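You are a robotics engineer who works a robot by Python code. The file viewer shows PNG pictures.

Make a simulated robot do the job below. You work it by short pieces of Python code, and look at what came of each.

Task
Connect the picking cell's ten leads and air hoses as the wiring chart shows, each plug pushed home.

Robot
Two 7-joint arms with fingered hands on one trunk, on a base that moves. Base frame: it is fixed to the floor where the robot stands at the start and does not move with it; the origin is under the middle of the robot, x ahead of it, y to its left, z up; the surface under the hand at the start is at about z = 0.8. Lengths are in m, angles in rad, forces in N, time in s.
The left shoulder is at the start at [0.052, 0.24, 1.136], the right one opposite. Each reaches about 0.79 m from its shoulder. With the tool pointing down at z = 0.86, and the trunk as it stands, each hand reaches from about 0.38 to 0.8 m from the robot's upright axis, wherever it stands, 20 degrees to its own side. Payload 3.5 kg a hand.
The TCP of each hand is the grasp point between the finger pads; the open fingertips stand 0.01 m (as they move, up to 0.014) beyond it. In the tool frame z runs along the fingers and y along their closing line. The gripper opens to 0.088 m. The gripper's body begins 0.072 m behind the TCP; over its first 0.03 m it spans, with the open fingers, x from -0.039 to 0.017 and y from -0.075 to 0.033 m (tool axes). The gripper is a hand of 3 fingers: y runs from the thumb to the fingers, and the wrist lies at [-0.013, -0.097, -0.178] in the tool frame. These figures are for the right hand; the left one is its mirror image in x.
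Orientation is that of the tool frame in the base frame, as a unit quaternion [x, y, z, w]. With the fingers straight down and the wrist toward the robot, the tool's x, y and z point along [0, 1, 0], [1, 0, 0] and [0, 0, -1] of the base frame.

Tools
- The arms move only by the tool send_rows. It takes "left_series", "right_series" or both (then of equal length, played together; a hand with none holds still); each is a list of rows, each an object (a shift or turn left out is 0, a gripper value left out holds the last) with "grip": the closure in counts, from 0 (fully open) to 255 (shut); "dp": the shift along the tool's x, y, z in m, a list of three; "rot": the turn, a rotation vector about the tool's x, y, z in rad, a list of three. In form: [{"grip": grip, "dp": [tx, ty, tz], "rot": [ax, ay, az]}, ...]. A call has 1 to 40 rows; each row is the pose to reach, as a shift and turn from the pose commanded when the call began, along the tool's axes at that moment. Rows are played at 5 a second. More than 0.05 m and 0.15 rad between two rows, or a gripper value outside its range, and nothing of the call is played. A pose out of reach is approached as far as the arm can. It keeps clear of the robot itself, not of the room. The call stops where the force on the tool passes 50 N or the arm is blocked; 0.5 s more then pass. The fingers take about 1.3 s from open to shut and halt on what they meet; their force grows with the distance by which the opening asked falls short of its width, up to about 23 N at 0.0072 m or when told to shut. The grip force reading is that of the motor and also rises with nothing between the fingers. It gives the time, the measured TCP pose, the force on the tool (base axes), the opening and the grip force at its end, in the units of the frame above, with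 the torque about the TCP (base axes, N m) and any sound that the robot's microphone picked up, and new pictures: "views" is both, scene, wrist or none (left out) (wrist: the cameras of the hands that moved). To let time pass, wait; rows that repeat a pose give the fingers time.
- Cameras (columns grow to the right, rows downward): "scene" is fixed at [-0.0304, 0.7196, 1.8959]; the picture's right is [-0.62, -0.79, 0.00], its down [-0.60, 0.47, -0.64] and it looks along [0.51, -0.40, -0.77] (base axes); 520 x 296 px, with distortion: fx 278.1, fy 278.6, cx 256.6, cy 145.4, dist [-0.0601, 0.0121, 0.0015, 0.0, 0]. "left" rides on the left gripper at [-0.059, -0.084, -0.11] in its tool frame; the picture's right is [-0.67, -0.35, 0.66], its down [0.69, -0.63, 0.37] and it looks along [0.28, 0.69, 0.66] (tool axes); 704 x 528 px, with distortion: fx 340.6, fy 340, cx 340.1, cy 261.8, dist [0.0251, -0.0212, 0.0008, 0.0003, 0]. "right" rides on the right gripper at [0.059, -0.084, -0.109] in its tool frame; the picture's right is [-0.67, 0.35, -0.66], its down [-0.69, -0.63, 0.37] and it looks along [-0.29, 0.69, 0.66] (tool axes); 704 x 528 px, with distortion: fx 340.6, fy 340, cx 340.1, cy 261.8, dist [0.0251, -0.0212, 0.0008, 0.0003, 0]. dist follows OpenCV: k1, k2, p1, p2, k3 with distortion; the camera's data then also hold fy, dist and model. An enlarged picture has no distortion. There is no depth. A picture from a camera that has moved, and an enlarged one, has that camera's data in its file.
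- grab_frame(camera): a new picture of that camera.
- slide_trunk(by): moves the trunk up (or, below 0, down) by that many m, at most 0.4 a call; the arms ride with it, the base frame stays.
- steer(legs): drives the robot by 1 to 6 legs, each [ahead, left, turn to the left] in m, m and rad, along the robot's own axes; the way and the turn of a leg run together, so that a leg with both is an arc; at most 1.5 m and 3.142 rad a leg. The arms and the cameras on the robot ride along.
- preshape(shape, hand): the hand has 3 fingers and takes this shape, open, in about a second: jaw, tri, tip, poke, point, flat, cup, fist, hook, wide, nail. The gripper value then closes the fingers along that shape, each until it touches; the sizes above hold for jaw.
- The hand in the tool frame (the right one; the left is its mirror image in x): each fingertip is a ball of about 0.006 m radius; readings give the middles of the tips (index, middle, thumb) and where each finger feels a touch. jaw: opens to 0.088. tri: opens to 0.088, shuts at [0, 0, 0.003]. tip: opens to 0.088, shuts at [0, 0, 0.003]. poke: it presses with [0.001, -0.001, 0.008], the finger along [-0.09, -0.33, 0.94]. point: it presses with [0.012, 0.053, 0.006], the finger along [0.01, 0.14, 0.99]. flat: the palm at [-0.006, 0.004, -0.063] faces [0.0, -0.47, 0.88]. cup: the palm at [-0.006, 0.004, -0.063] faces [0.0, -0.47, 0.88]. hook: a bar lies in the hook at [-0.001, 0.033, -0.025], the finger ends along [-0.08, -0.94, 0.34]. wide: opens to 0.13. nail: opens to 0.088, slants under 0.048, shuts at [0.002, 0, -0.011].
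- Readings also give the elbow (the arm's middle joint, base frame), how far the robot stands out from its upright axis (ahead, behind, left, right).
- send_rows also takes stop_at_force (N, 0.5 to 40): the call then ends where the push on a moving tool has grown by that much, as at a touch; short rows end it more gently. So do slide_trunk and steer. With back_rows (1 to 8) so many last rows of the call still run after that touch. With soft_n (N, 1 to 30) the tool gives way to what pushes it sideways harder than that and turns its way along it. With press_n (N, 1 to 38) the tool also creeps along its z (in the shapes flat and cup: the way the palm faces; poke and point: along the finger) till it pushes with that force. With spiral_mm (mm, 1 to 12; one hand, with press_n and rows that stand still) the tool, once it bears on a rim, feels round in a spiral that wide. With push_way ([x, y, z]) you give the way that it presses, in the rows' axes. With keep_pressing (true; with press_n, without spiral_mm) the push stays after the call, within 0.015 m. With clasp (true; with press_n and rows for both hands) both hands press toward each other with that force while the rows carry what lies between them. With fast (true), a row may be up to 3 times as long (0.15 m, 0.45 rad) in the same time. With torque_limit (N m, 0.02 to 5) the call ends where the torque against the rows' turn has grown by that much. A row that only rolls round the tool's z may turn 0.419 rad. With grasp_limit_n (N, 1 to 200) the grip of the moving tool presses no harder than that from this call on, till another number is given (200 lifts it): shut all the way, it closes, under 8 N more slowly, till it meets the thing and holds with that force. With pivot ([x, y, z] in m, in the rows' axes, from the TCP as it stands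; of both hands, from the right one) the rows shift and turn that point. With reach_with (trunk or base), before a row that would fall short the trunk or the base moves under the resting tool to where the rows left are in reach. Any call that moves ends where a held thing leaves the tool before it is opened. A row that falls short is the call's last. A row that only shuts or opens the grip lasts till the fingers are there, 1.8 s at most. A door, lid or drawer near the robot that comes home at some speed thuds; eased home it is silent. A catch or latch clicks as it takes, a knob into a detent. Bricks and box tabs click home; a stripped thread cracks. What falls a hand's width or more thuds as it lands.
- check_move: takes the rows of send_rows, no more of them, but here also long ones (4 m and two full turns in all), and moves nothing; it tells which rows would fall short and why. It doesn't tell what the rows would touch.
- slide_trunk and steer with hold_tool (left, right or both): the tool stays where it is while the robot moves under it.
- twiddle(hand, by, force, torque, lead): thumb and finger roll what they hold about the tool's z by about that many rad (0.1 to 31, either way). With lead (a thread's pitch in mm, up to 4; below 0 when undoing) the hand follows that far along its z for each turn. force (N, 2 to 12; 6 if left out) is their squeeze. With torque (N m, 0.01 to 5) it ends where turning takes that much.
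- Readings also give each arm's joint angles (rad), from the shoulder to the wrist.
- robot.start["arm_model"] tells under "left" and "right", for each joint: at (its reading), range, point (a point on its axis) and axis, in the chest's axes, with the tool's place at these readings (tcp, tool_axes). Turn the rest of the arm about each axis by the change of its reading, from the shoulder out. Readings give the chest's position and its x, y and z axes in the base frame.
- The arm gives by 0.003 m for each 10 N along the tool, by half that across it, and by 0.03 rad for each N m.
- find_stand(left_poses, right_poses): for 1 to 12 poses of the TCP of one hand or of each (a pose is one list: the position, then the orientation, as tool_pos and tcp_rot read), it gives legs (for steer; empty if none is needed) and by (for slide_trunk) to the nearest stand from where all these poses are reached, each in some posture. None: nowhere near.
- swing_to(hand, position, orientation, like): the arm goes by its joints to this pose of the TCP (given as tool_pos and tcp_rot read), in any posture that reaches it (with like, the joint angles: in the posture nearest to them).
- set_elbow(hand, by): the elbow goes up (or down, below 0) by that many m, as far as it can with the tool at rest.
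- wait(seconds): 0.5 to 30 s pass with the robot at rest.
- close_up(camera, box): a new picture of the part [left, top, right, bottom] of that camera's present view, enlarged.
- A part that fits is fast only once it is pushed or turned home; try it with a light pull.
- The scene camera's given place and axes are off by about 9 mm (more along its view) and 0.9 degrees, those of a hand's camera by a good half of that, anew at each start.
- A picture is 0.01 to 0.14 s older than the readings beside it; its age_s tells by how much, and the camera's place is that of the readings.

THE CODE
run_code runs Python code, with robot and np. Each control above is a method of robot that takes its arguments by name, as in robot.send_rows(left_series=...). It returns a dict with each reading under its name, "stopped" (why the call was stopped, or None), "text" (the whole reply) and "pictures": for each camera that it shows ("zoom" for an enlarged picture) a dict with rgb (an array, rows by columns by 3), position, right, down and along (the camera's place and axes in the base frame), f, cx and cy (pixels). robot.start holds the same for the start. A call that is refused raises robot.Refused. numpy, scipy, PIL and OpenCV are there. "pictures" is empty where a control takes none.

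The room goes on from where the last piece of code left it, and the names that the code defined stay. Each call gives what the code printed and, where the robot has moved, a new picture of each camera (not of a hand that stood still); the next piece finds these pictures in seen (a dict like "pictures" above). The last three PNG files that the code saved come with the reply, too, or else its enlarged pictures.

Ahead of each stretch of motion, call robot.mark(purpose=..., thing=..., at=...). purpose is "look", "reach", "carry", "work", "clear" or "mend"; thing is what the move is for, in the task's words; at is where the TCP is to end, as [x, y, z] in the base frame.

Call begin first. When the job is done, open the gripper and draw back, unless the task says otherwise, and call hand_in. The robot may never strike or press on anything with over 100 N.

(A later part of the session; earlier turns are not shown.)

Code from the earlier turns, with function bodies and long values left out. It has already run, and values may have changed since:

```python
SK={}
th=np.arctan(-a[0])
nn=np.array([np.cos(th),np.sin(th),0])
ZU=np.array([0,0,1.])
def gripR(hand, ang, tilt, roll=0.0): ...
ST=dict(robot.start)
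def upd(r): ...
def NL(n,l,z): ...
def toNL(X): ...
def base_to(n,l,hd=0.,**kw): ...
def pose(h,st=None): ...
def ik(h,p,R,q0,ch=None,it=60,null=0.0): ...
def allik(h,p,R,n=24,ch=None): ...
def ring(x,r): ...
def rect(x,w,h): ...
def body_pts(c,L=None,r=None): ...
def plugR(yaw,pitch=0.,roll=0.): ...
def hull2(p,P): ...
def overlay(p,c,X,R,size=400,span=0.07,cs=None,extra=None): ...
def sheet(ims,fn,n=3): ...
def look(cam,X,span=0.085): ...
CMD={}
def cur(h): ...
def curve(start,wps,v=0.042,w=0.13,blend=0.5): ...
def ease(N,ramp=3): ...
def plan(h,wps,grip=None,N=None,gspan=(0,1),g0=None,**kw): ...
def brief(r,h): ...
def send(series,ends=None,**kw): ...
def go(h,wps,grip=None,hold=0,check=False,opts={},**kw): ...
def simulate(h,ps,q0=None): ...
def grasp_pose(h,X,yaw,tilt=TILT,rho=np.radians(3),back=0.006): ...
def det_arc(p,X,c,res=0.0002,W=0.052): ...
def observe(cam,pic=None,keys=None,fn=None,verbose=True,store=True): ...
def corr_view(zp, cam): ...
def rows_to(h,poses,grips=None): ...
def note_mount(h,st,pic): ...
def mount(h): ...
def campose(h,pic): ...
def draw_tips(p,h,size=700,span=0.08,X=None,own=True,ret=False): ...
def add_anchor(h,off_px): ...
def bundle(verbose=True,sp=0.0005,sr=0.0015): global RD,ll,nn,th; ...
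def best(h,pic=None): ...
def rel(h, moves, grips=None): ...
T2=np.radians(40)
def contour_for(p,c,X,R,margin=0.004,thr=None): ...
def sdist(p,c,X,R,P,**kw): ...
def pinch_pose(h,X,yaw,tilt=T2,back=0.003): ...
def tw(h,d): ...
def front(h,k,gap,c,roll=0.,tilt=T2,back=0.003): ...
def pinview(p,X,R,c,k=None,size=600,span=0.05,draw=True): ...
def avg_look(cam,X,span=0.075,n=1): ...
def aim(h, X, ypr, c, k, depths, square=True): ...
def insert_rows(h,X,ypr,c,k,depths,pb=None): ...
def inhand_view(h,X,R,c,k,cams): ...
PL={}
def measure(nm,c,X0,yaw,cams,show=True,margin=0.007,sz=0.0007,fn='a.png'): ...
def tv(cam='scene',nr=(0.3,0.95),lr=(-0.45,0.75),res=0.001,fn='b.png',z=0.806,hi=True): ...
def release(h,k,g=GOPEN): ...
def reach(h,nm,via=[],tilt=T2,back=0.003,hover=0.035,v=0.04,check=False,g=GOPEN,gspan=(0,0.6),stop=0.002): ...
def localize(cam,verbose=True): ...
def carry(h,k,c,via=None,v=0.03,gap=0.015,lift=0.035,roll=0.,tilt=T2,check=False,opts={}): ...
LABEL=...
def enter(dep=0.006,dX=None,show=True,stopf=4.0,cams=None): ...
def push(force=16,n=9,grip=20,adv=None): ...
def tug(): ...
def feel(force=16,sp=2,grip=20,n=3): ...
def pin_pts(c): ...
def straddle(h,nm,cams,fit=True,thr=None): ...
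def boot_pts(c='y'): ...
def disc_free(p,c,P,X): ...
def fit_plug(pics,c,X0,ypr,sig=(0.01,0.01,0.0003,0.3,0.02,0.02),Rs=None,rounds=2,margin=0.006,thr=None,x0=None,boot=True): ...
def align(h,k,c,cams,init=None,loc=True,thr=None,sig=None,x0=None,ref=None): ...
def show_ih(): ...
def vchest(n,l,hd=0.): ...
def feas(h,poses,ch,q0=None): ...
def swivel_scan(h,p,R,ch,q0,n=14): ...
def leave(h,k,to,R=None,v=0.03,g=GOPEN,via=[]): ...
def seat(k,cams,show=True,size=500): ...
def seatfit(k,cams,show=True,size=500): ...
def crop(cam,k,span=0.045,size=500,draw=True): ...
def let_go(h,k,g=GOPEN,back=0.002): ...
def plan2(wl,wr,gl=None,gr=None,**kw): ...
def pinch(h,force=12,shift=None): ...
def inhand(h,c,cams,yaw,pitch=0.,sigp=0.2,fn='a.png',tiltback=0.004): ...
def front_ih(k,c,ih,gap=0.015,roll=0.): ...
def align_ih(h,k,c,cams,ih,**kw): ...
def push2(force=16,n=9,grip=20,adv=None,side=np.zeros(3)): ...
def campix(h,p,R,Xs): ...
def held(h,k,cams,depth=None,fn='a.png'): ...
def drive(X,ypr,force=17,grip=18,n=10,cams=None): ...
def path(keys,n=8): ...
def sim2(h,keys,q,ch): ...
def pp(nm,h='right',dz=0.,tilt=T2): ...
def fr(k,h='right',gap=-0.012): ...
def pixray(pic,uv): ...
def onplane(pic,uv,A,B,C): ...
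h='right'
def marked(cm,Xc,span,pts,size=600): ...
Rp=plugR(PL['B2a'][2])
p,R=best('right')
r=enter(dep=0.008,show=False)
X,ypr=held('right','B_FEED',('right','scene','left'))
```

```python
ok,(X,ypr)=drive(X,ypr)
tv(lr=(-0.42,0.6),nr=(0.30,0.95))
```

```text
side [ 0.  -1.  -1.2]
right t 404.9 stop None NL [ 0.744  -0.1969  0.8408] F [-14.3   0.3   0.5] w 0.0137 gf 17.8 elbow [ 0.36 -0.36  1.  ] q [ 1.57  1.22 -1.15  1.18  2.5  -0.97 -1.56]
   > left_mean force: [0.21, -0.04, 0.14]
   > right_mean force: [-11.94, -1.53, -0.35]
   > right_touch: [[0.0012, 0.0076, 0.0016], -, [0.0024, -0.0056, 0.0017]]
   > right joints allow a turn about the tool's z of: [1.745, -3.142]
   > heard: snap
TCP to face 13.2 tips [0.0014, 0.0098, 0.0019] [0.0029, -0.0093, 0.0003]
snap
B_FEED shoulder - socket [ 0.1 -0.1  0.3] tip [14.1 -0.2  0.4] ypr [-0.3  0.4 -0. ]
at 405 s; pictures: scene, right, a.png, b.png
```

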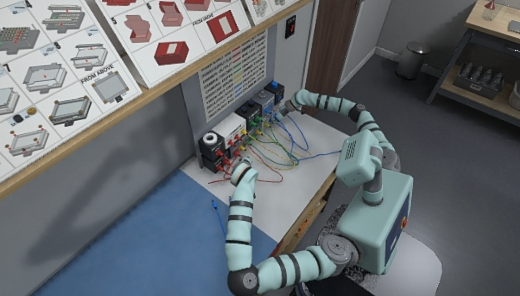

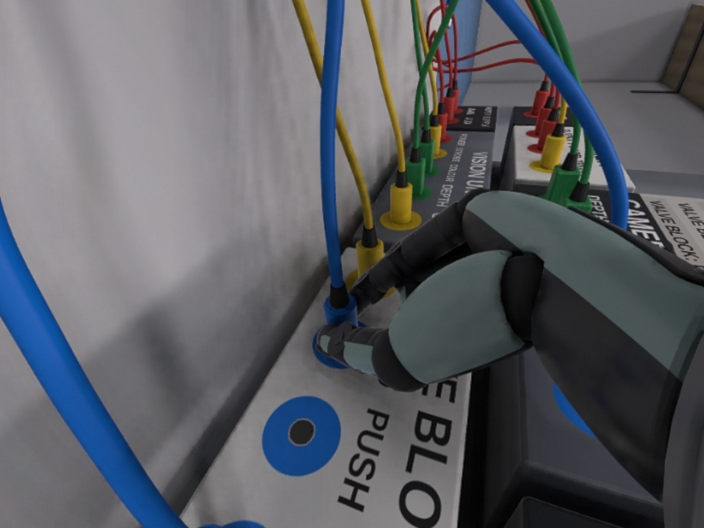

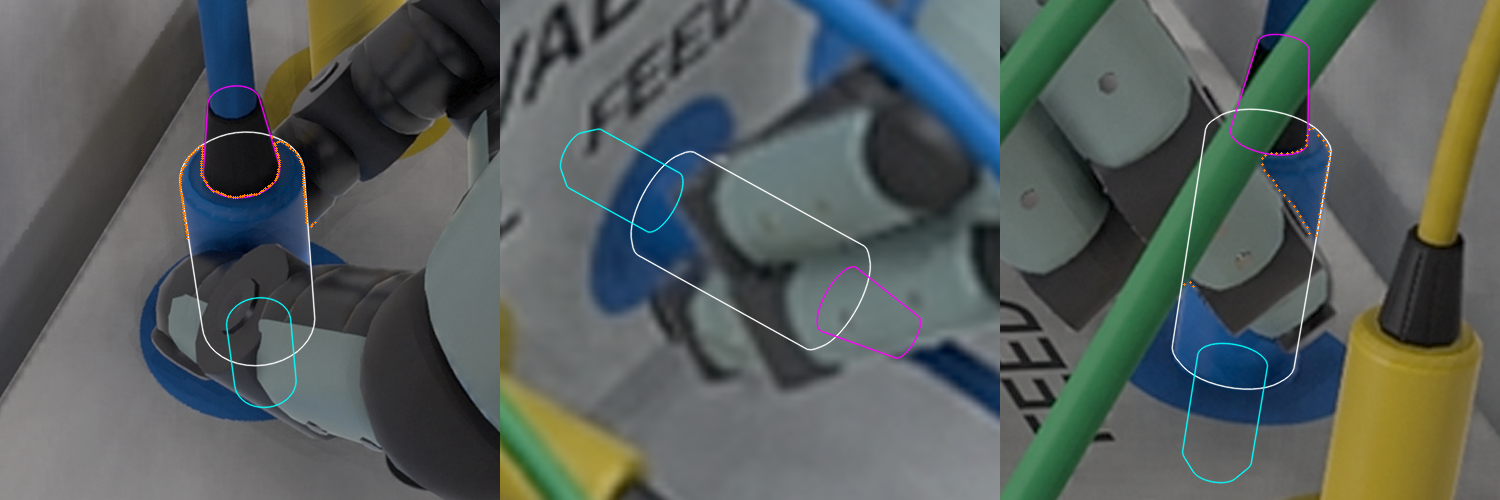

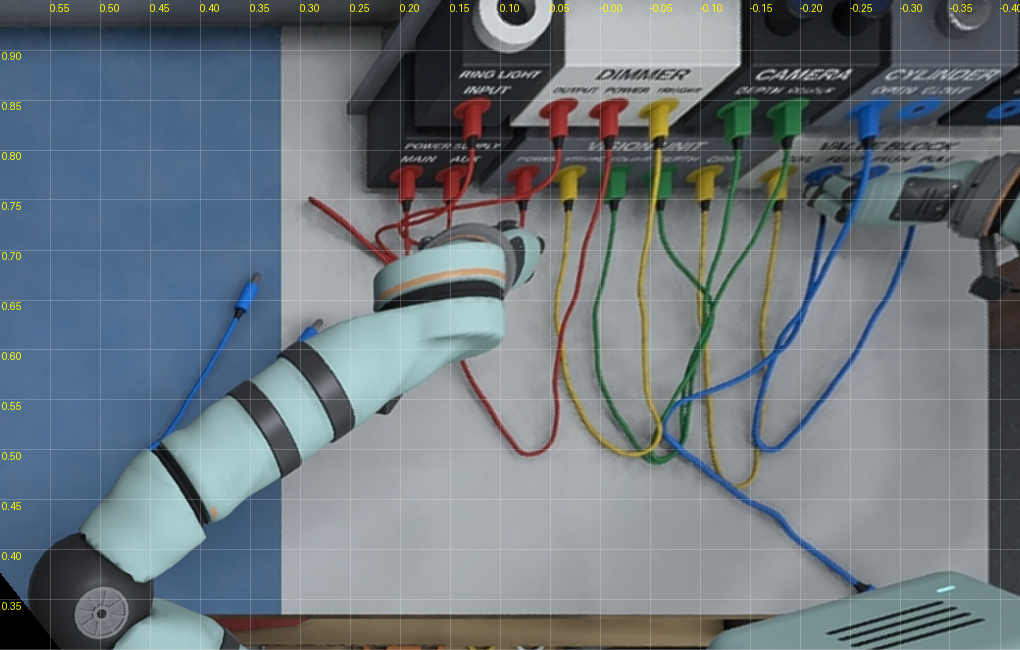

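```python
ims=measure('B1a','b',NL(0.652,0.352,0.808),th+np.radians(-28),('scene',),show=False)
ims+=measure('B1b','b',NL(0.6068,0.2965,0.808),th+np.radians(-38),('left',),show=False); sheet(ims,'a.png')
PL['B1b']=('b',NL(0.6068,0.2965,0.808),th+np.radians(-37.8))
pg,Rg=pp('B1a','left')
CMD['left']=best('left'); p0,R0=best('right'); CMD['right']=(p0,R0)
wl=[(pg+ZU*0.06,Rg),(pg+ZU*0.005,Rg)]
wr=[(NL(0.66,-0.215,0.925),gripR('right',th-0.03,T2)),(NL(0.59,-0.15,1.0),gripR('right',th-0.1,T2)),(NL(0.585,0.14,0.99),gripR('right',th-0.45,T2))]
ser,ends,psl,psr=plan2(wl,wr,gl=191,gr=191,v=0.04)
print(len(ser['left']),robot.check_move(left_series=ser['left'],right_series=ser['right'])['text'])
def trace(h,ps,q=None,ch=None):
    qq=np.array(ST[h+'_joint angles'] if q is None else q); o=[]
    for p_,R_ in ps:
        qq,e,el=ik(h,p_,R_,qq) if ch is None else ik(h,p_,R_,qq,ch); o.append((qq[3],el[2],e))
    o=np.array(o); print(h,'q',np.round(qq,2).tolist(),'elbow',np.round(toNL(el),2).tolist(),'q4 %.2f..%.2f zmin %.2f emax %.4f'%(o[:,0].min(),o[:,0].max(),o[:,1].min(),o[:,2].max())); return qq
ql=trace('left',psl); qr=trace('right',psr); CMD.clear()
ql=trace('left',path([(pg,Rg),(NL(0.64,0.40,0.94),gripR('left',th-0.35,T2))]),ql)
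qr=trace('right',path([wr[-1],pp('B1b',dz=0.05),pp('B1b')]),qr)
ql=trace('left',path([(NL(0.64,0.40,0.94),gripR('left',th-0.35,T2)),(NL(0.568,0.049,1.05),gripR('left',th,T2))]),ql)
qr=trace('right',path([pp('B1b'),pp('B1b',dz=0.1),(NL(0.57,-0.11,1.03),gripR('right',th,T2))]),qr)
ch=vchest(0.06,-0.05)
qr=trace('right',path([(NL(0.622,-0.24,1.03),gripR('right',th,T2)),fr('B_PUSH')]),qr,ch)
ql=trace('left',path([(NL(0.62,-0.08,1.05),gripR('left',th,T2)),fr('Y_CLOSE','left')]),ql,ch)
for c_ in [(0.62,-0.08,1.03,0),(0.62,-0.06,1.0,0),(0.64,-0.05,1.0,0),(0.62,-0.08,1.05,-10)]:
    print(c_,campix('left',NL(*c_[:3]),gripR('left',th+np.radians(c_[3]),T2),[SK['B_PUSH'],SK['B_PUSH']-nn*0.045]))
```

```text
B1a NL [0.6501 0.354  0.808 ] yaw rel -28.2
B1b NL [0.6068 0.2965 0.808 ] yaw rel -38.0
15 every row is in reach
left fingertips at the last pose, as now bent (base frame): [[0.538, 0.486, 0.811], [0.521, 0.511, 0.849], [0.546, 0.519, 0.812]]
right fingertips at the last pose, as now bent (base frame): [[0.54, 0.289, 0.988], [0.511, 0.282, 1.032], [0.535, 0.27, 0.988]]
left q [1.3, 1.33, -0.92, 1.38, 2.73, -1.3, -1.82] elbow [0.32, 0.56, 0.97] q4 1.38..1.96 zmin 0.97 emax 0.0001
right q [2.33, 0.73, -1.44, 1.79, 1.54, -1.37, 0.78] elbow [0.41, -0.19, 1.14] q4 1.23..2.07 zmin 1.00 emax 0.0002
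left q [1.48, 1.51, -0.89, 1.39, 2.82, -1.44, -1.55] elbow [0.3, 0.58, 1.03] q4 1.39..1.41 zmin 0.98 emax 0.0002
right q [2.16, -0.04, -1.65, 1.01, 1.3, -1.33, 1.03] elbow [0.4, 0.02, 1.03] q4 1.01..1.74 zmin 1.03 emax 0.0001
left q [2.25, 0.96, -1.24, 1.82, 1.83, -1.13, 0.05] elbow [0.4, 0.42, 1.14] q4 1.56..1.90 zmin 1.04 emax 0.0001
right q [2.04, 1.62, -1.21, 1.99, 2.25, -1.02, -0.64] elbow [0.27, -0.41, 1.1] q4 1.01..2.07 zmin 1.03 emax 0.0002
right q [1.68, 1.27, -1.31, 1.58, 2.15, -0.74, -1.06] elbow [0.41, -0.49, 1.02] q4 1.58..1.97 zmin 1.02 emax 0.0000
left q [2.08, 0.41, -1.27, 1.04, 1.78, -0.98, -0.36] elbow [0.49, 0.14, 1.06] q4 1.04..1.76 zmin 1.06 emax 0.0000
(0.62, -0.08, 1.03, 0) ([(435, 263), (446, 232)], array([0.505, 0.004, 1.076]))
(0.62, -0.06, 1.0, 0) ([(405, 256), (414, 225)], array([0.505, 0.024, 1.046]))
(0.64, -0.05, 1.0, 0) ([(405, 238), (413, 205)], array([0.525, 0.034, 1.046]))
(0.62, -0.08, 1.05, -10) ([(455, 290), (463, 258)], array([0.521, 0.023, 1.096]))
at 405 s; pictures: scene, a.png
```

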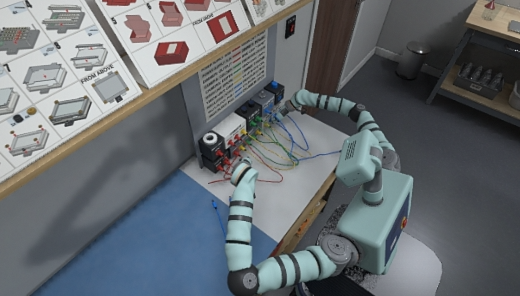

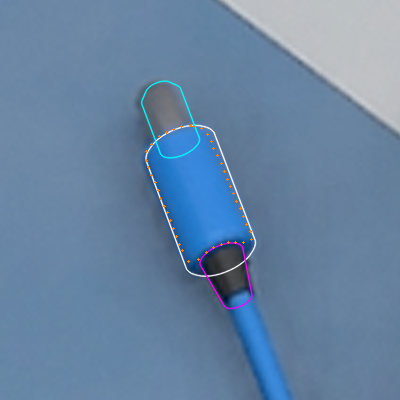

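```python
let_go('right','B_FEED')
c,X,yaw=PL['B1a']; pg,Rg=pinch_pose('left',X,yaw,T2,0.005)
CMD['left']=best('left'); CMD['right']=best('right')
wl=[(pg+ZU*0.06,Rg),(pg+ZU*0.005,Rg)]
ser,ends,psl,psr=plan2(wl,wr,gl=191,gr=191,v=0.04)
robot.mark(purpose='reach',thing='blue air hose plugs',at=[float(v) for v in pg])
r=send(ser,ends)
sh=straddle('left','B1a',('left','right')); print(toNL(sh)*1000)
ims=seatfit('B_FEED',('scene',),show=False,size=400)
ims+=measure('B1b','b',NL(0.6068,0.2965,0.808),th+np.radians(-38),('scene','right'),show=False); sheet(ims,'c.png',4)
```

```text
right t 406.9 stop None NL [ 0.7296 -0.1983  0.8591] F [-0.1 -0.1 -0.2] w 0.0199 gf 0.1 elbow [ 0.35 -0.37  1.01] q [ 1.58  1.29 -1.14  1.3   2.47 -0.95 -1.49]
   > right joints allow a turn about the tool's z of: [0.698, -3.316]
left t 410.9 stop None NL [0.6458 0.3562 0.815 ] F [-0.6 -0.2  1. ] w 0.0231 gf 0.1 elbow [0.32 0.57 0.96] q [ 1.22  1.31 -0.76  1.42  2.66 -1.35 -1.73]
   > left joints allow a turn about the tool's z of: [2.793, -2.269]
   > right joints allow a turn about the tool's z of: [1.571, -1.745]
   err [ 0.1 -0.1  0.5] [-2.2  4.   3.2]
right t 410.9 stop None NL [0.5849 0.1386 0.9919] F [-0.3  0.5 -0.2] w 0.0196 gf 0.1 elbow [ 0.41 -0.19  1.14] q [ 2.33  0.76 -1.41  1.82  1.55 -1.41  0.79]
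   > left joints allow a turn about the tool's z of: [2.793, -2.269]
   > right joints allow a turn about the tool's z of: [1.571, -1.745]
   err [-0.1 -1.4  1.9] [ 2.3 -0.2  3.2]
refit [0.6503 0.3537 0.8076] -25.9
tips vs plug [[-5.1, -16.0, 5.8], [-4.4, 17.2, 6.0]] hand yaw -28.3
[ 3.0971 -2.1641  0.    ]
B_FEED shoulder - socket [-0.  -0.1  0.1] ypr [0.2 0.1 0. ]
B1b NL [0.6067 0.296  0.8076] yaw rel -38.2
at 411 s; pictures: scene, right, left, a.png, c.png
```

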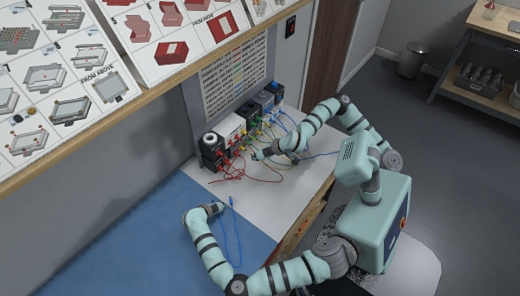

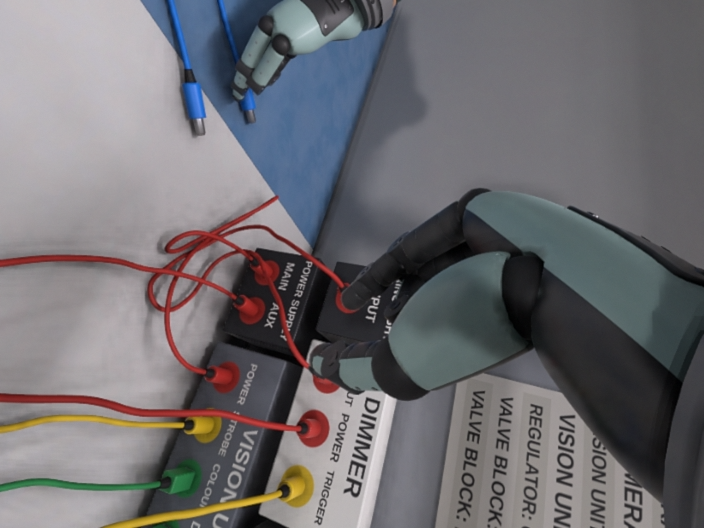

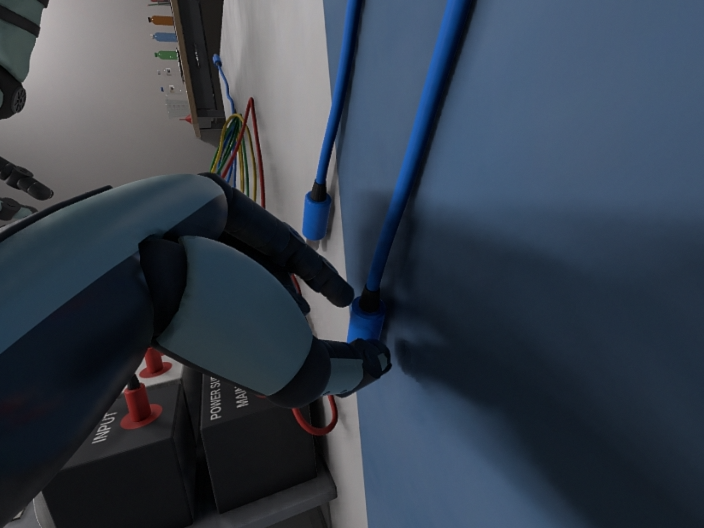

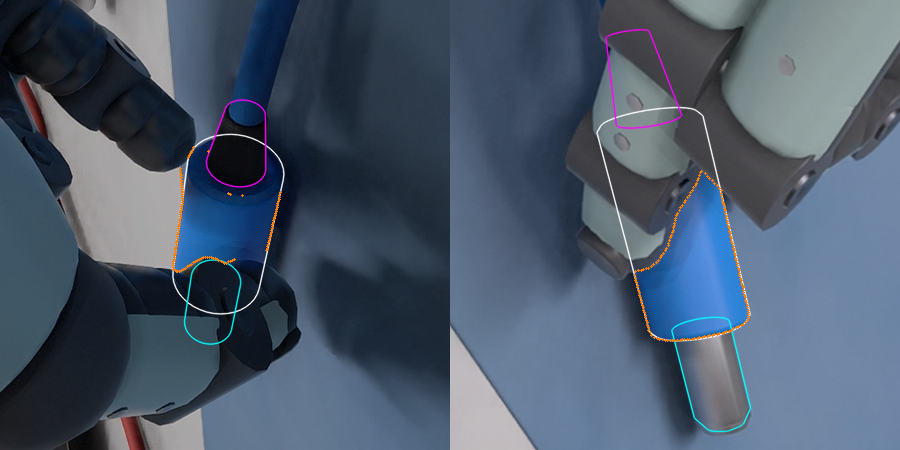

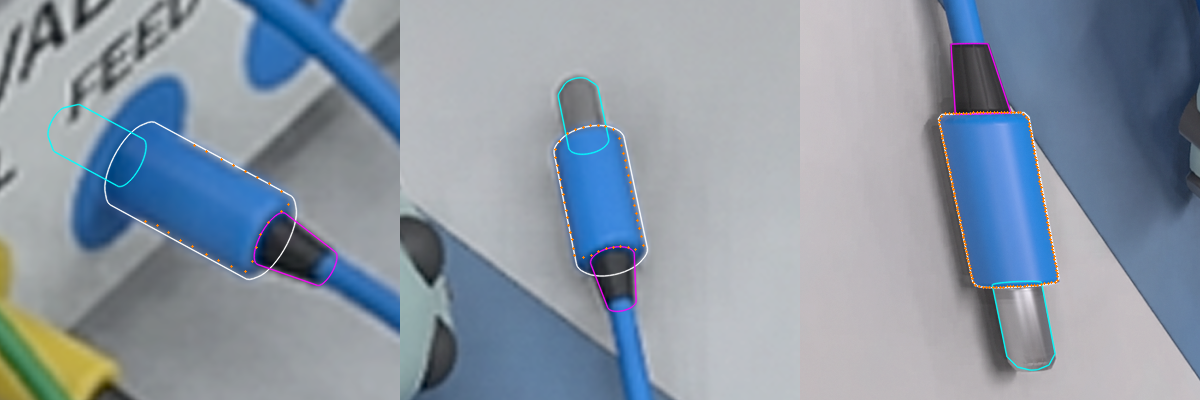

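```python
Rp=plugR(PL['B1a'][2])
r=pinch('left',shift=Rp@np.array([0.0013,-0.0005,0]))
robot.mark(purpose='carry',thing='blue air hose plug',at=[float(v) for v in NL(0.64,0.395,0.935)])
CMD['left']=p0,R0=best('left')
r=go('left',[(p0+ZU*0.04,R0),(NL(0.64,0.395,0.935),gripR('left',th+np.radians(-14),T2))],v=0.03,opts={'grasp_limit_n':13})
ih_l=inhand('left','b',('left','right'),th+np.radians(-14),tiltback=0.005,fn='a.png')
ims=measure('B1b','b',PL['B1b'][1],PL['B1b'][2],('scene','right'),show=False,margin=0.012); sheet(ims,'c.png',4)
```

```text
left t 413.2 stop None NL [0.6468 0.355  0.8095] F [-0.7 -0.8  2.2] w 0.0147 gf 12.0 elbow [0.32 0.57 0.95] q [ 1.21  1.3  -0.76  1.41  2.65 -1.35 -1.74]
   > left_mean force: [-0.34, -0.44, 1.86]
   > left_touch: [[-0.0008, 0.0072, 0.0042], -, [0.0001, -0.0065, 0.0009]]
   > right_mean force: [-0.2, -0.07, -0.13]
   > left joints allow a turn about the tool's z of: [2.793, -2.269]
tips [[-0.0015, 0.0108, 0.0026], [0.0073, -0.0024, -0.049], [0.0004, -0.011, 0.0008]]
left t 415.1 stop None NL [0.6409 0.3948 0.9319] F [-0.3 -0.1 -1. ] w 0.0126 gf 5.7 elbow [0.28 0.58 1.02] q [ 1.38  1.53 -0.74  1.51  2.66 -1.32 -1.42]
   > left_touch: [[-0.0012, 0.007, 0.003], -, [0.0001, -0.0069, 0.0022]]
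   > left joints allow a turn about the tool's z of: [2.967, -1.047]
   err [ 0.9 -0.2 -3.1] [-0.2  4.2 -5.4]
left centre in tool [ 3.3 -1.2  5.1] ypr [3.2 9.2 0. ]
B1b NL [0.6047 0.2934 0.8079] yaw rel -38.6
at 415 s; pictures: scene, left, a.png, c.png
```

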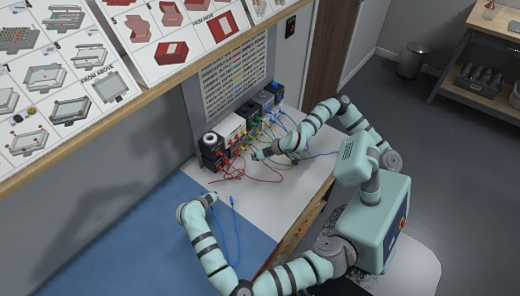

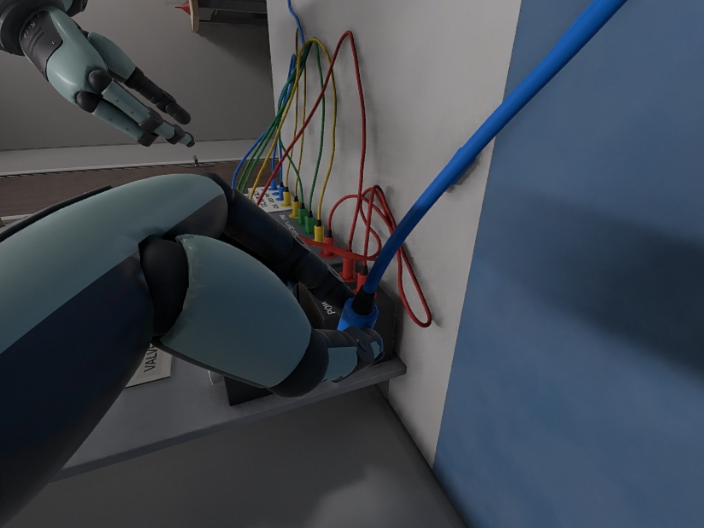

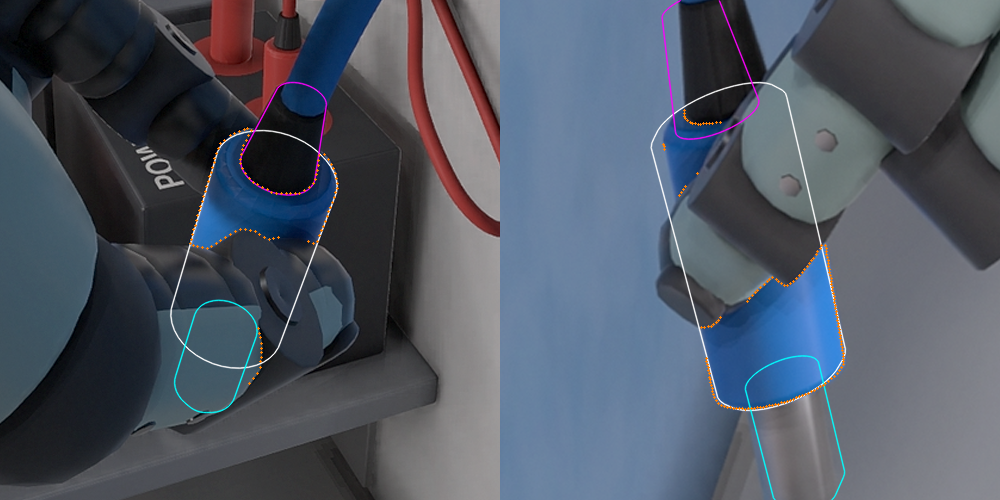

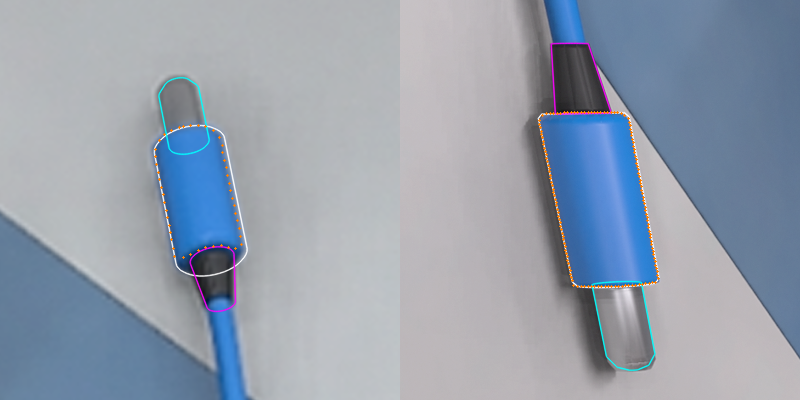

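```python
c,X,yaw=PL['B1b']; pg,Rg=pinch_pose('right',X,yaw,T2,0.005); CMD['right']=best('right')
rows,ps=plan('right',[(pg+ZU*0.045,Rg),(pg+ZU*0.005,Rg)],grip=191,v=0.04)
hold=[{'dp':[0.,0.,0.]} for _ in rows]
t=robot.check_move(left_series=hold,right_series=rows)['text']; print(len(rows),t)
if 'every row' in t:
    robot.mark(purpose='reach',thing='blue air hose plug',at=[float(v) for v in pg])
    r=send({'right':rows,'left':hold},{'right':ps[-1]})
    sh=straddle('right','B1b',('right','scene')); print(toNL(sh)*1000)
```

```text
8 every row is in reach
left fingertips at the last pose, as now bent (base frame): [[0.526, 0.529, 0.93], [0.498, 0.541, 0.976], [0.526, 0.551, 0.932]]
right fingertips at the last pose, as now bent (base frame): [[0.519, 0.45, 0.812], [0.49, 0.441, 0.849], [0.504, 0.418, 0.812]]
right t 417.9 stop None NL [0.6007 0.2973 0.8146] F [ 0.7 -0.4  1. ] w 0.0196 gf 0.0 elbow [0.41 0.   1.  ] q [ 2.03 -0.02 -1.42  1.08  1.16 -1.54  1.02]
   > left_touch: [[-0.0016, 0.0072, 0.0035], -, [0.0, -0.006, 0.0021]]
   > left joints allow a turn about the tool's z of: [2.967, -1.047]
   > right joints allow a turn about the tool's z of: [0.0, -0.524]
   err [-0.1  0.7  0.1] [ 1.4 -0.5 -2.6]
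left t 417.9 stop None NL [0.6403 0.3953 0.9335] F [ 0.5 -0.1 -0.3] w 0.0126 gf 5.6 elbow [0.28 0.59 1.03] q [ 1.37  1.53 -0.75  1.53  2.65 -1.3  -1.42]
   > left_touch: [[-0.0016, 0.0072, 0.0035], -, [0.0, -0.006, 0.0021]]
   > left joints allow a turn about the tool's z of: [2.967, -1.047]
   > right joints allow a turn about the tool's z of: [0.0, -0.524]
refit [0.6046 0.2931 0.8078] -37.9
tips vs plug [[-2.8, 17.8, 3.5], [-3.9, -17.2, 4.7]] hand yaw -38.5
[ 1.6448 -1.6682  0.    ]
at 418 s; pictures: scene, right, a.png
```

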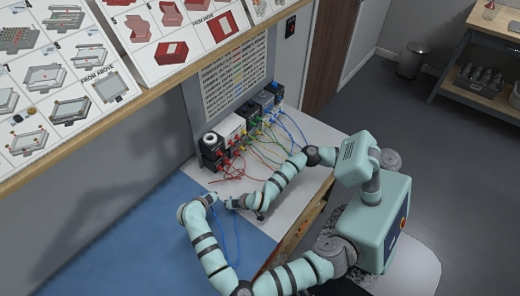

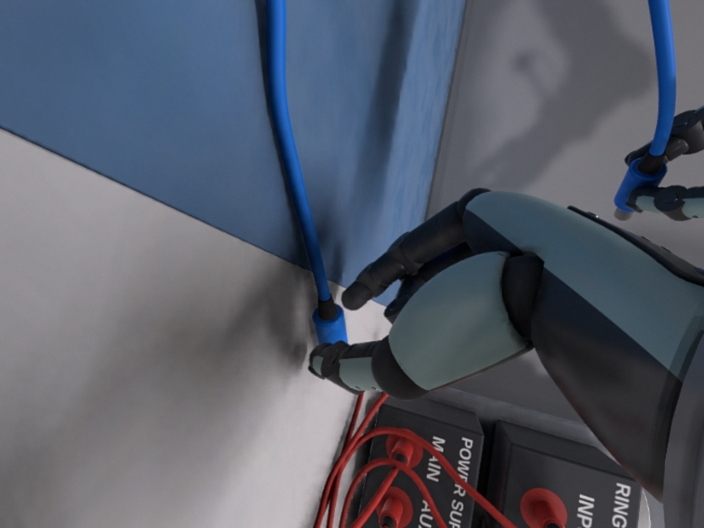

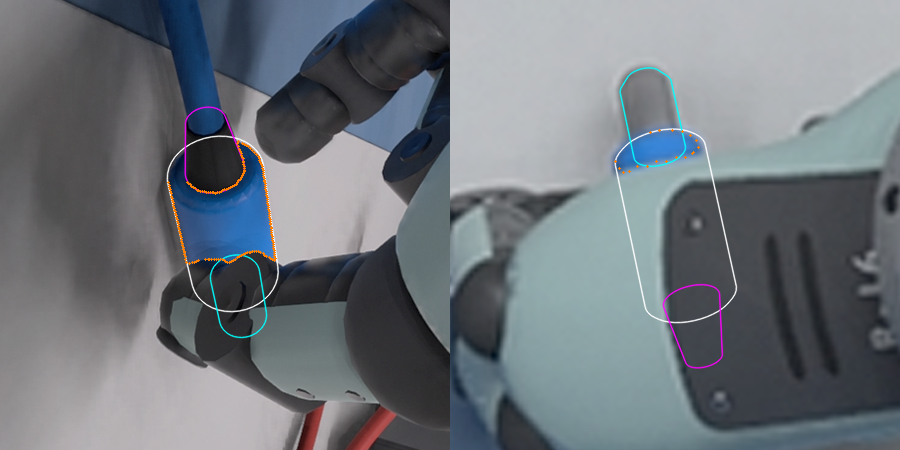

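```python
Rp=plugR(PL['B1b'][2])
r=pinch('right',shift=Rp@np.array([0.0003,-0.0002,0]))
robot.mark(purpose='carry',thing='blue air hose to VALVE BLOCK: PUSH and CYLINDER: CLOSE',at=[float(v) for v in NL(0.622,-0.24,1.03)])
r=send({'right':rel('right',[ZU*0.005,ZU*0.015,ZU*0.03,ZU*0.045]),'left':rel('left',[ZU*0.002,ZU*0.006,ZU*0.012,ZU*0.018],[255]*4)},grasp_limit_n=14)
ih_r=inhand('right','b',('right',),PL['B1b'][2],tiltback=0.005,fn='a.png')
ih_l=inhand('left','b',('left','right'),th+np.radians(-11),pitch=0.15,tiltback=0.005,fn='c.png')
```

```text
right t 420.9 stop None NL [0.6011 0.2984 0.8093] F [1.1 1.  2.1] w 0.0142 gf 11.8 elbow [0.41 0.   0.99] q [ 2.02 -0.02 -1.42  1.08  1.15 -1.53  1.03]
   > left_mean force: [-0.04, 0.13, -0.15]
   > left_touch: [[-0.0016, 0.0075, 0.0027], -, [0.0003, -0.007, 0.0022]]
   > right_mean force: [0.13, -0.07, 1.83]
   > right_touch: [[0.0002, 0.0089, 0.0041], -, [0.0, -0.0068, 0.0025]]
   > right joints allow a turn about the tool's z of: [0.0, -0.524]
tips [[0.0003, 0.0103, 0.0039], [-0.0067, -0.0026, -0.0485], [-0.0001, -0.0112, 0.003]]
right t 422.4 stop None NL [0.6009 0.2965 0.8538] F [-0.1 -0.5 -0.5] w 0.0129 gf 6.1 elbow [0.41 0.   1.01] q [ 2.08  0.01 -1.35  1.1   1.22 -1.6   0.99]
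   > left_touch: [[-0.0011, 0.0066, 0.0029], -, [-0.0004, -0.0069, 0.0025]]
   > right_touch: [[0.0007, 0.0071, 0.0031], -, [0.0005, -0.0061, 0.0016]]
   > left joints allow a turn about the tool's z of: [2.967, -1.047]
   > right joints allow a turn about the tool's z of: [0.0, -0.349]
left t 422.4 stop None NL [0.6399 0.3954 0.9505] F [-0.7 -0.3 -0.2] w 0.0126 gf 6.2 elbow [0.29 0.58 1.03] q [ 1.41  1.53 -0.74  1.51  2.66 -1.35 -1.37]
   > left_touch: [[-0.0011, 0.0066, 0.0029], -, [-0.0004, -0.0069, 0.0025]]
   > right_touch: [[0.0007, 0.0071, 0.0031], -, [0.0005, -0.0061, 0.0016]]
   > left joints allow a turn about the tool's z of: [2.967, -1.047]
   > right joints allow a turn about the tool's z of: [0.0, -0.349]
right centre in tool [-3.9  0.6  5.5] ypr [-2.   3.1 -0. ]
left centre in tool [4.  0.  6.5] ypr [-3.6  8.7 -0. ]
at 423 s; pictures: scene, right, left, a.png, c.png
```

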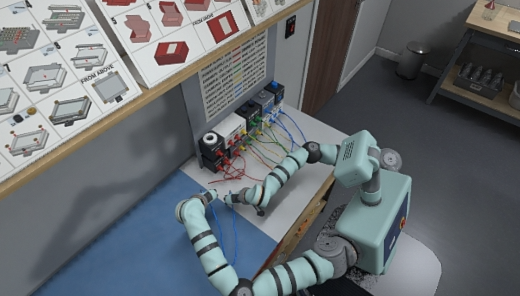

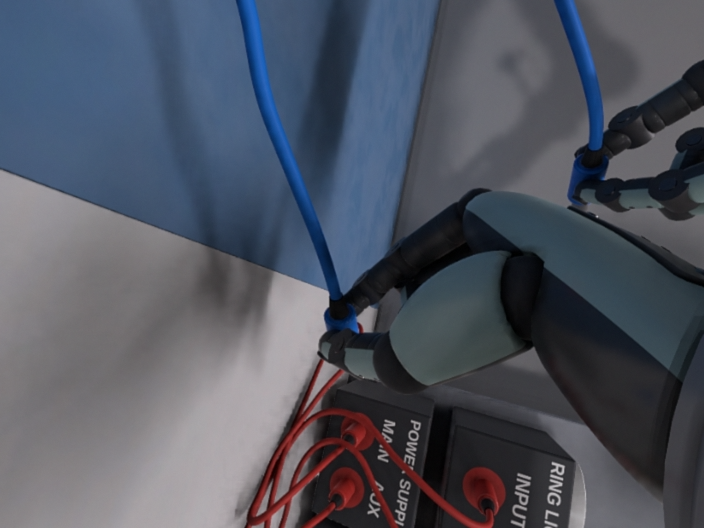

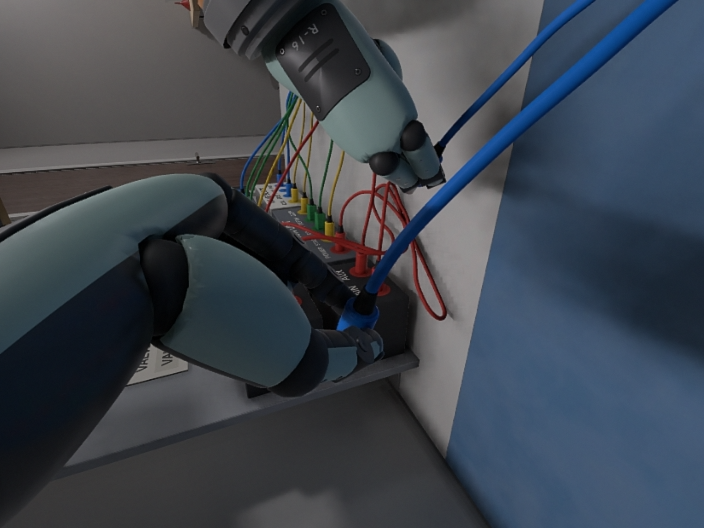

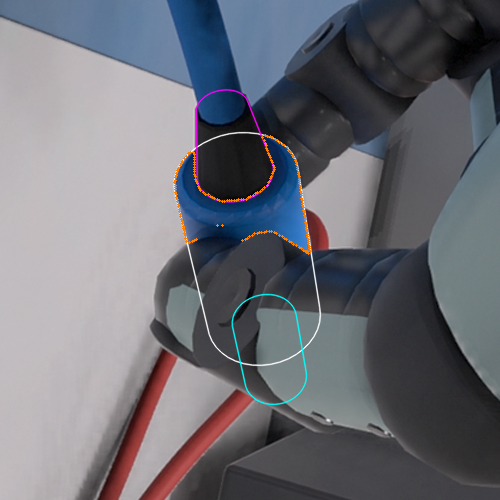

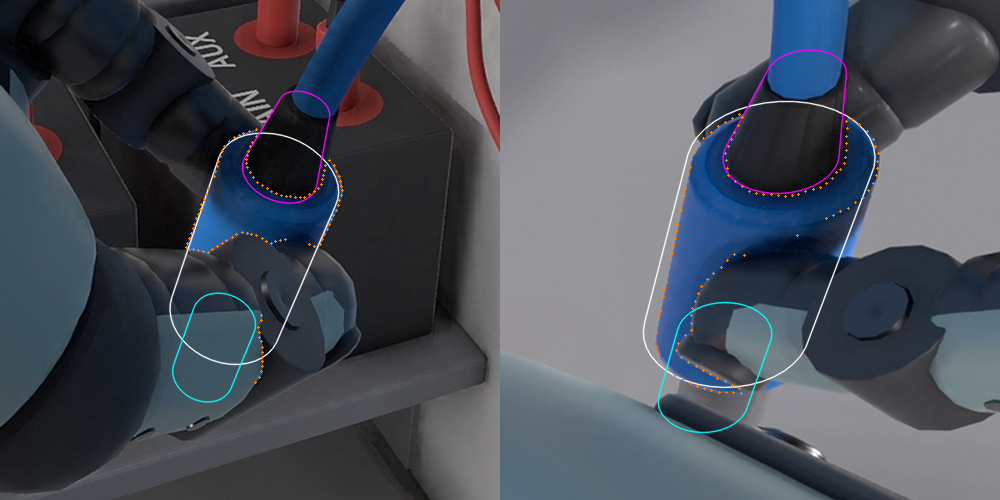

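```python
CMD['left']=best('left'); CMD['right']=best('right')
wl=[(NL(0.615,0.375,1.01),gripR('left',th-0.15,T2)),(NL(0.575,0.22,1.055),gripR('left',th-0.03,T2)),(NL(0.568,0.059,1.055),gripR('left',th,T2))]
wr=[(NL(0.59,0.25,0.97),gripR('right',th-0.45,T2)),(NL(0.572,0.07,1.035),gripR('right',th-0.15,T2)),(NL(0.57,-0.11,1.035),gripR('right',th,T2))]
ser,ends,psl,psr=plan2(wl,wr,v=0.032)
t=robot.check_move(left_series=ser['left'],right_series=ser['right'])['text']; print(len(ser['left']),t)
trace('left',psl); trace('right',psr)
sep=[np.round(toNL(a[0]-b[0]),2).tolist() for a,b in zip(psl,psr)]; print(sep)
if 'every row' in t:
    r=send(ser,ends,grasp_limit_n=18)
tv(lr=(-0.42,0.6),nr=(0.25,0.95))
```

```text
17 every row is in reach
left fingertips at the last pose, as now bent (base frame): [[0.54, 0.185, 1.052], [0.51, 0.19, 1.098], [0.535, 0.207, 1.054]]
right fingertips at the last pose, as now bent (base frame): [[0.579, 0.046, 1.033], [0.554, 0.026, 1.078], [0.584, 0.024, 1.034]]
left q [2.14, 0.95, -1.06, 1.83, 1.83, -1.29, 0.07] elbow [0.41, 0.42, 1.11] q4 1.51..1.94 zmin 1.03 emax 0.0000
right q [1.58, 1.48, -0.57, 1.97, 2.19, -1.32, -0.45] elbow [0.3, -0.4, 1.05] q4 1.12..2.01 zmin 1.02 emax 0.0002
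[[0.04, 0.1, 0.1], [0.03, 0.1, 0.09], [0.03, 0.11, 0.08], [0.02, 0.11, 0.07], [0.02, 0.1, 0.06], [0.01, 0.1, 0.05], [0.01, 0.11, 0.04], [0.01, 0.12, 0.03], [0.01, 0.12, 0.03], [0.0, 0.13, 0.03], [0.0, 0.14, 0.02], [0.0, 0.14, 0.02], [0.0, 0.15, 0.02], [-0.0, 0.16, 0.02], [-0.0, 0.16, 0.02], [-0.0, 0.17, 0.02], [-0.0, 0.17, 0.02]]
left t 427.5 stop None NL [0.5686 0.0576 1.0562] F [-0.2 -0.5 -0.4] w 0.0102 gf 8.5 elbow [0.41 0.42 1.11] q [ 2.15  0.95 -1.06  1.83  1.84 -1.29  0.08]
   > left_touch: [[-0.0012, 0.0062, 0.0028], -, [0.0001, -0.0079, 0.0019]]
   > right_touch: [[0.0009, 0.007, 0.0028], -, [0.0004, -0.0063, 0.002]]
   > left joints allow a turn about the tool's z of: [1.571, -1.92]
   > right joints allow a turn about the tool's z of: [2.094, -4.014]
   err [ 0.6 -1.4  1.2] [-1.4  7.6 -0.5]
right t 427.5 stop None NL [ 0.5713 -0.1084  1.0356] F [0.4 0.2 0.6] w 0.0106 gf 7.8 elbow [ 0.31 -0.4   1.04] q [ 1.56  1.44 -0.52  1.96  2.18 -1.37 -0.41]
   > left_touch: [[-0.0012, 0.0062, 0.0028], -, [0.0001, -0.0079, 0.0019]]
   > right_touch: [[0.0009, 0.007, 0.0028], -, [0.0004, -0.0063, 0.002]]
   > left joints allow a turn about the tool's z of: [1.571, -1.92]
   > right joints allow a turn about the tool's z of: [2.094, -4.014]
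   err [1.3 1.6 0.6] [3.2 4.5 3.5]
at 428 s; pictures: scene, right, left, b.png
```

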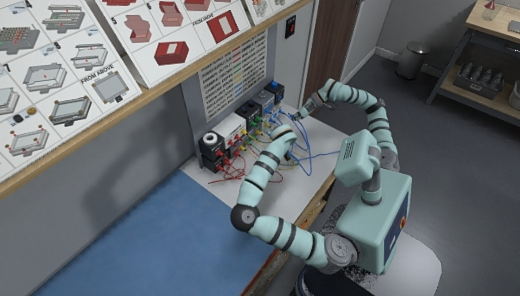

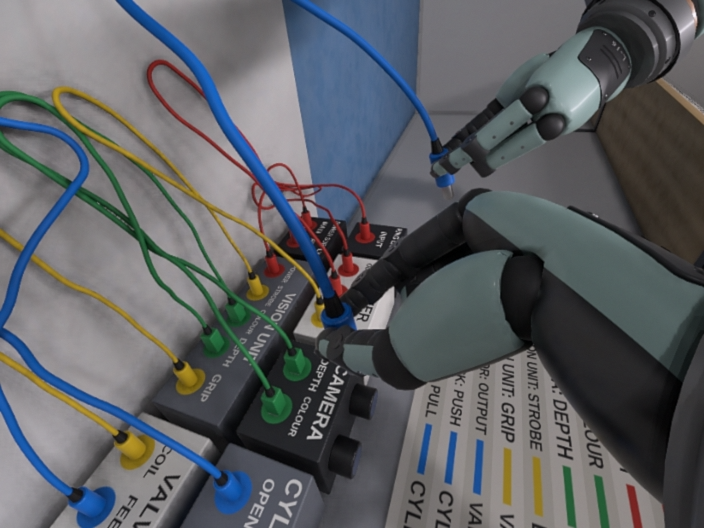

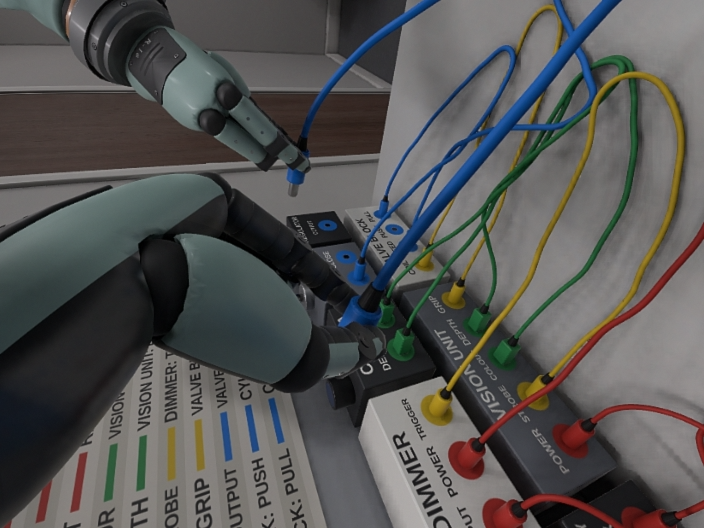

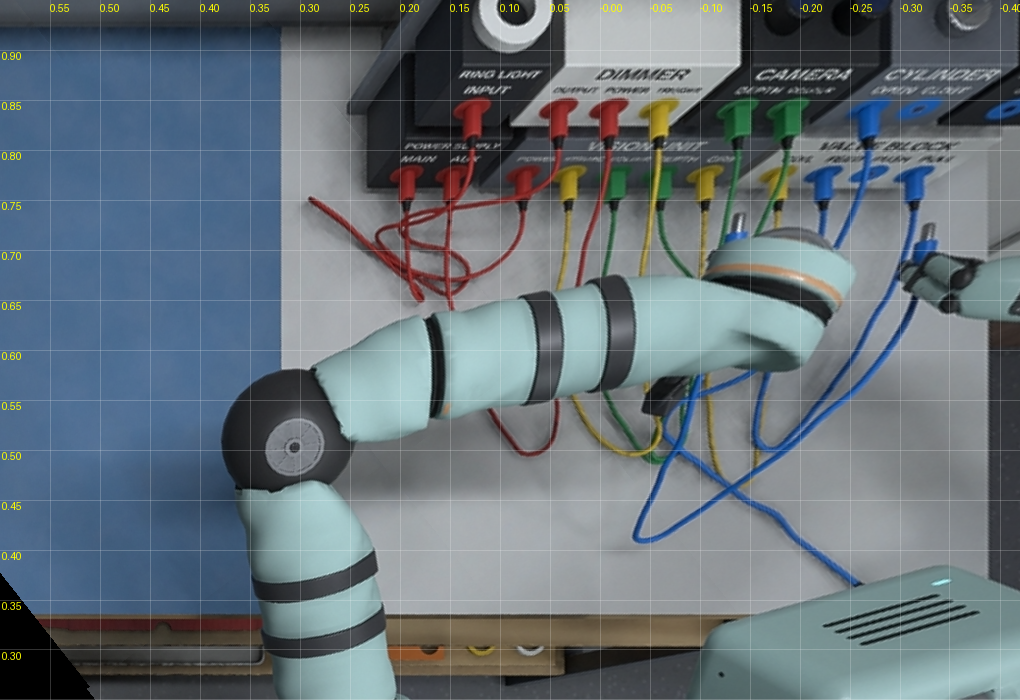

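```python
r=base_to(0.06,-0.05); print(r['stopped'],ST['left_width'],ST['right_width'],ST['left_gripper_force'],ST['right_gripper_force'])
x,y,hd_=ST['robot x, y, heading']; print(toNL(np.array([x,y,0])),np.degrees(hd_-th),toNL(pose('right')[0]),toNL(pose('left')[0]))
localize('left',verbose=False); localize('right',verbose=False)
ih_r=inhand('right','b',('right','left'),th,pitch=0.1,tiltback=0.006,fn='a.png')
ih_l=inhand('left','b',('left','right'),th,pitch=0.15,tiltback=0.006,fn='c.png')
tv(lr=(-0.42,0.3),nr=(0.25,0.95))
```

```text
None 0.0114 0.0106 8.3 8.4
[ 0.0599 -0.0452  0.    ] 0.04815196690826589 [ 0.6236 -0.2364  1.0355] [ 0.6197 -0.071   1.0561]
right centre in tool [-3.   0.7  6. ] ypr [-0.9 10.3  0. ]
left centre in tool [ 3.1 -0.8  4.8] ypr [-0.4 19.7 -0. ]
at 431 s; pictures: scene, right, left, a.png, c.png, b.png
```

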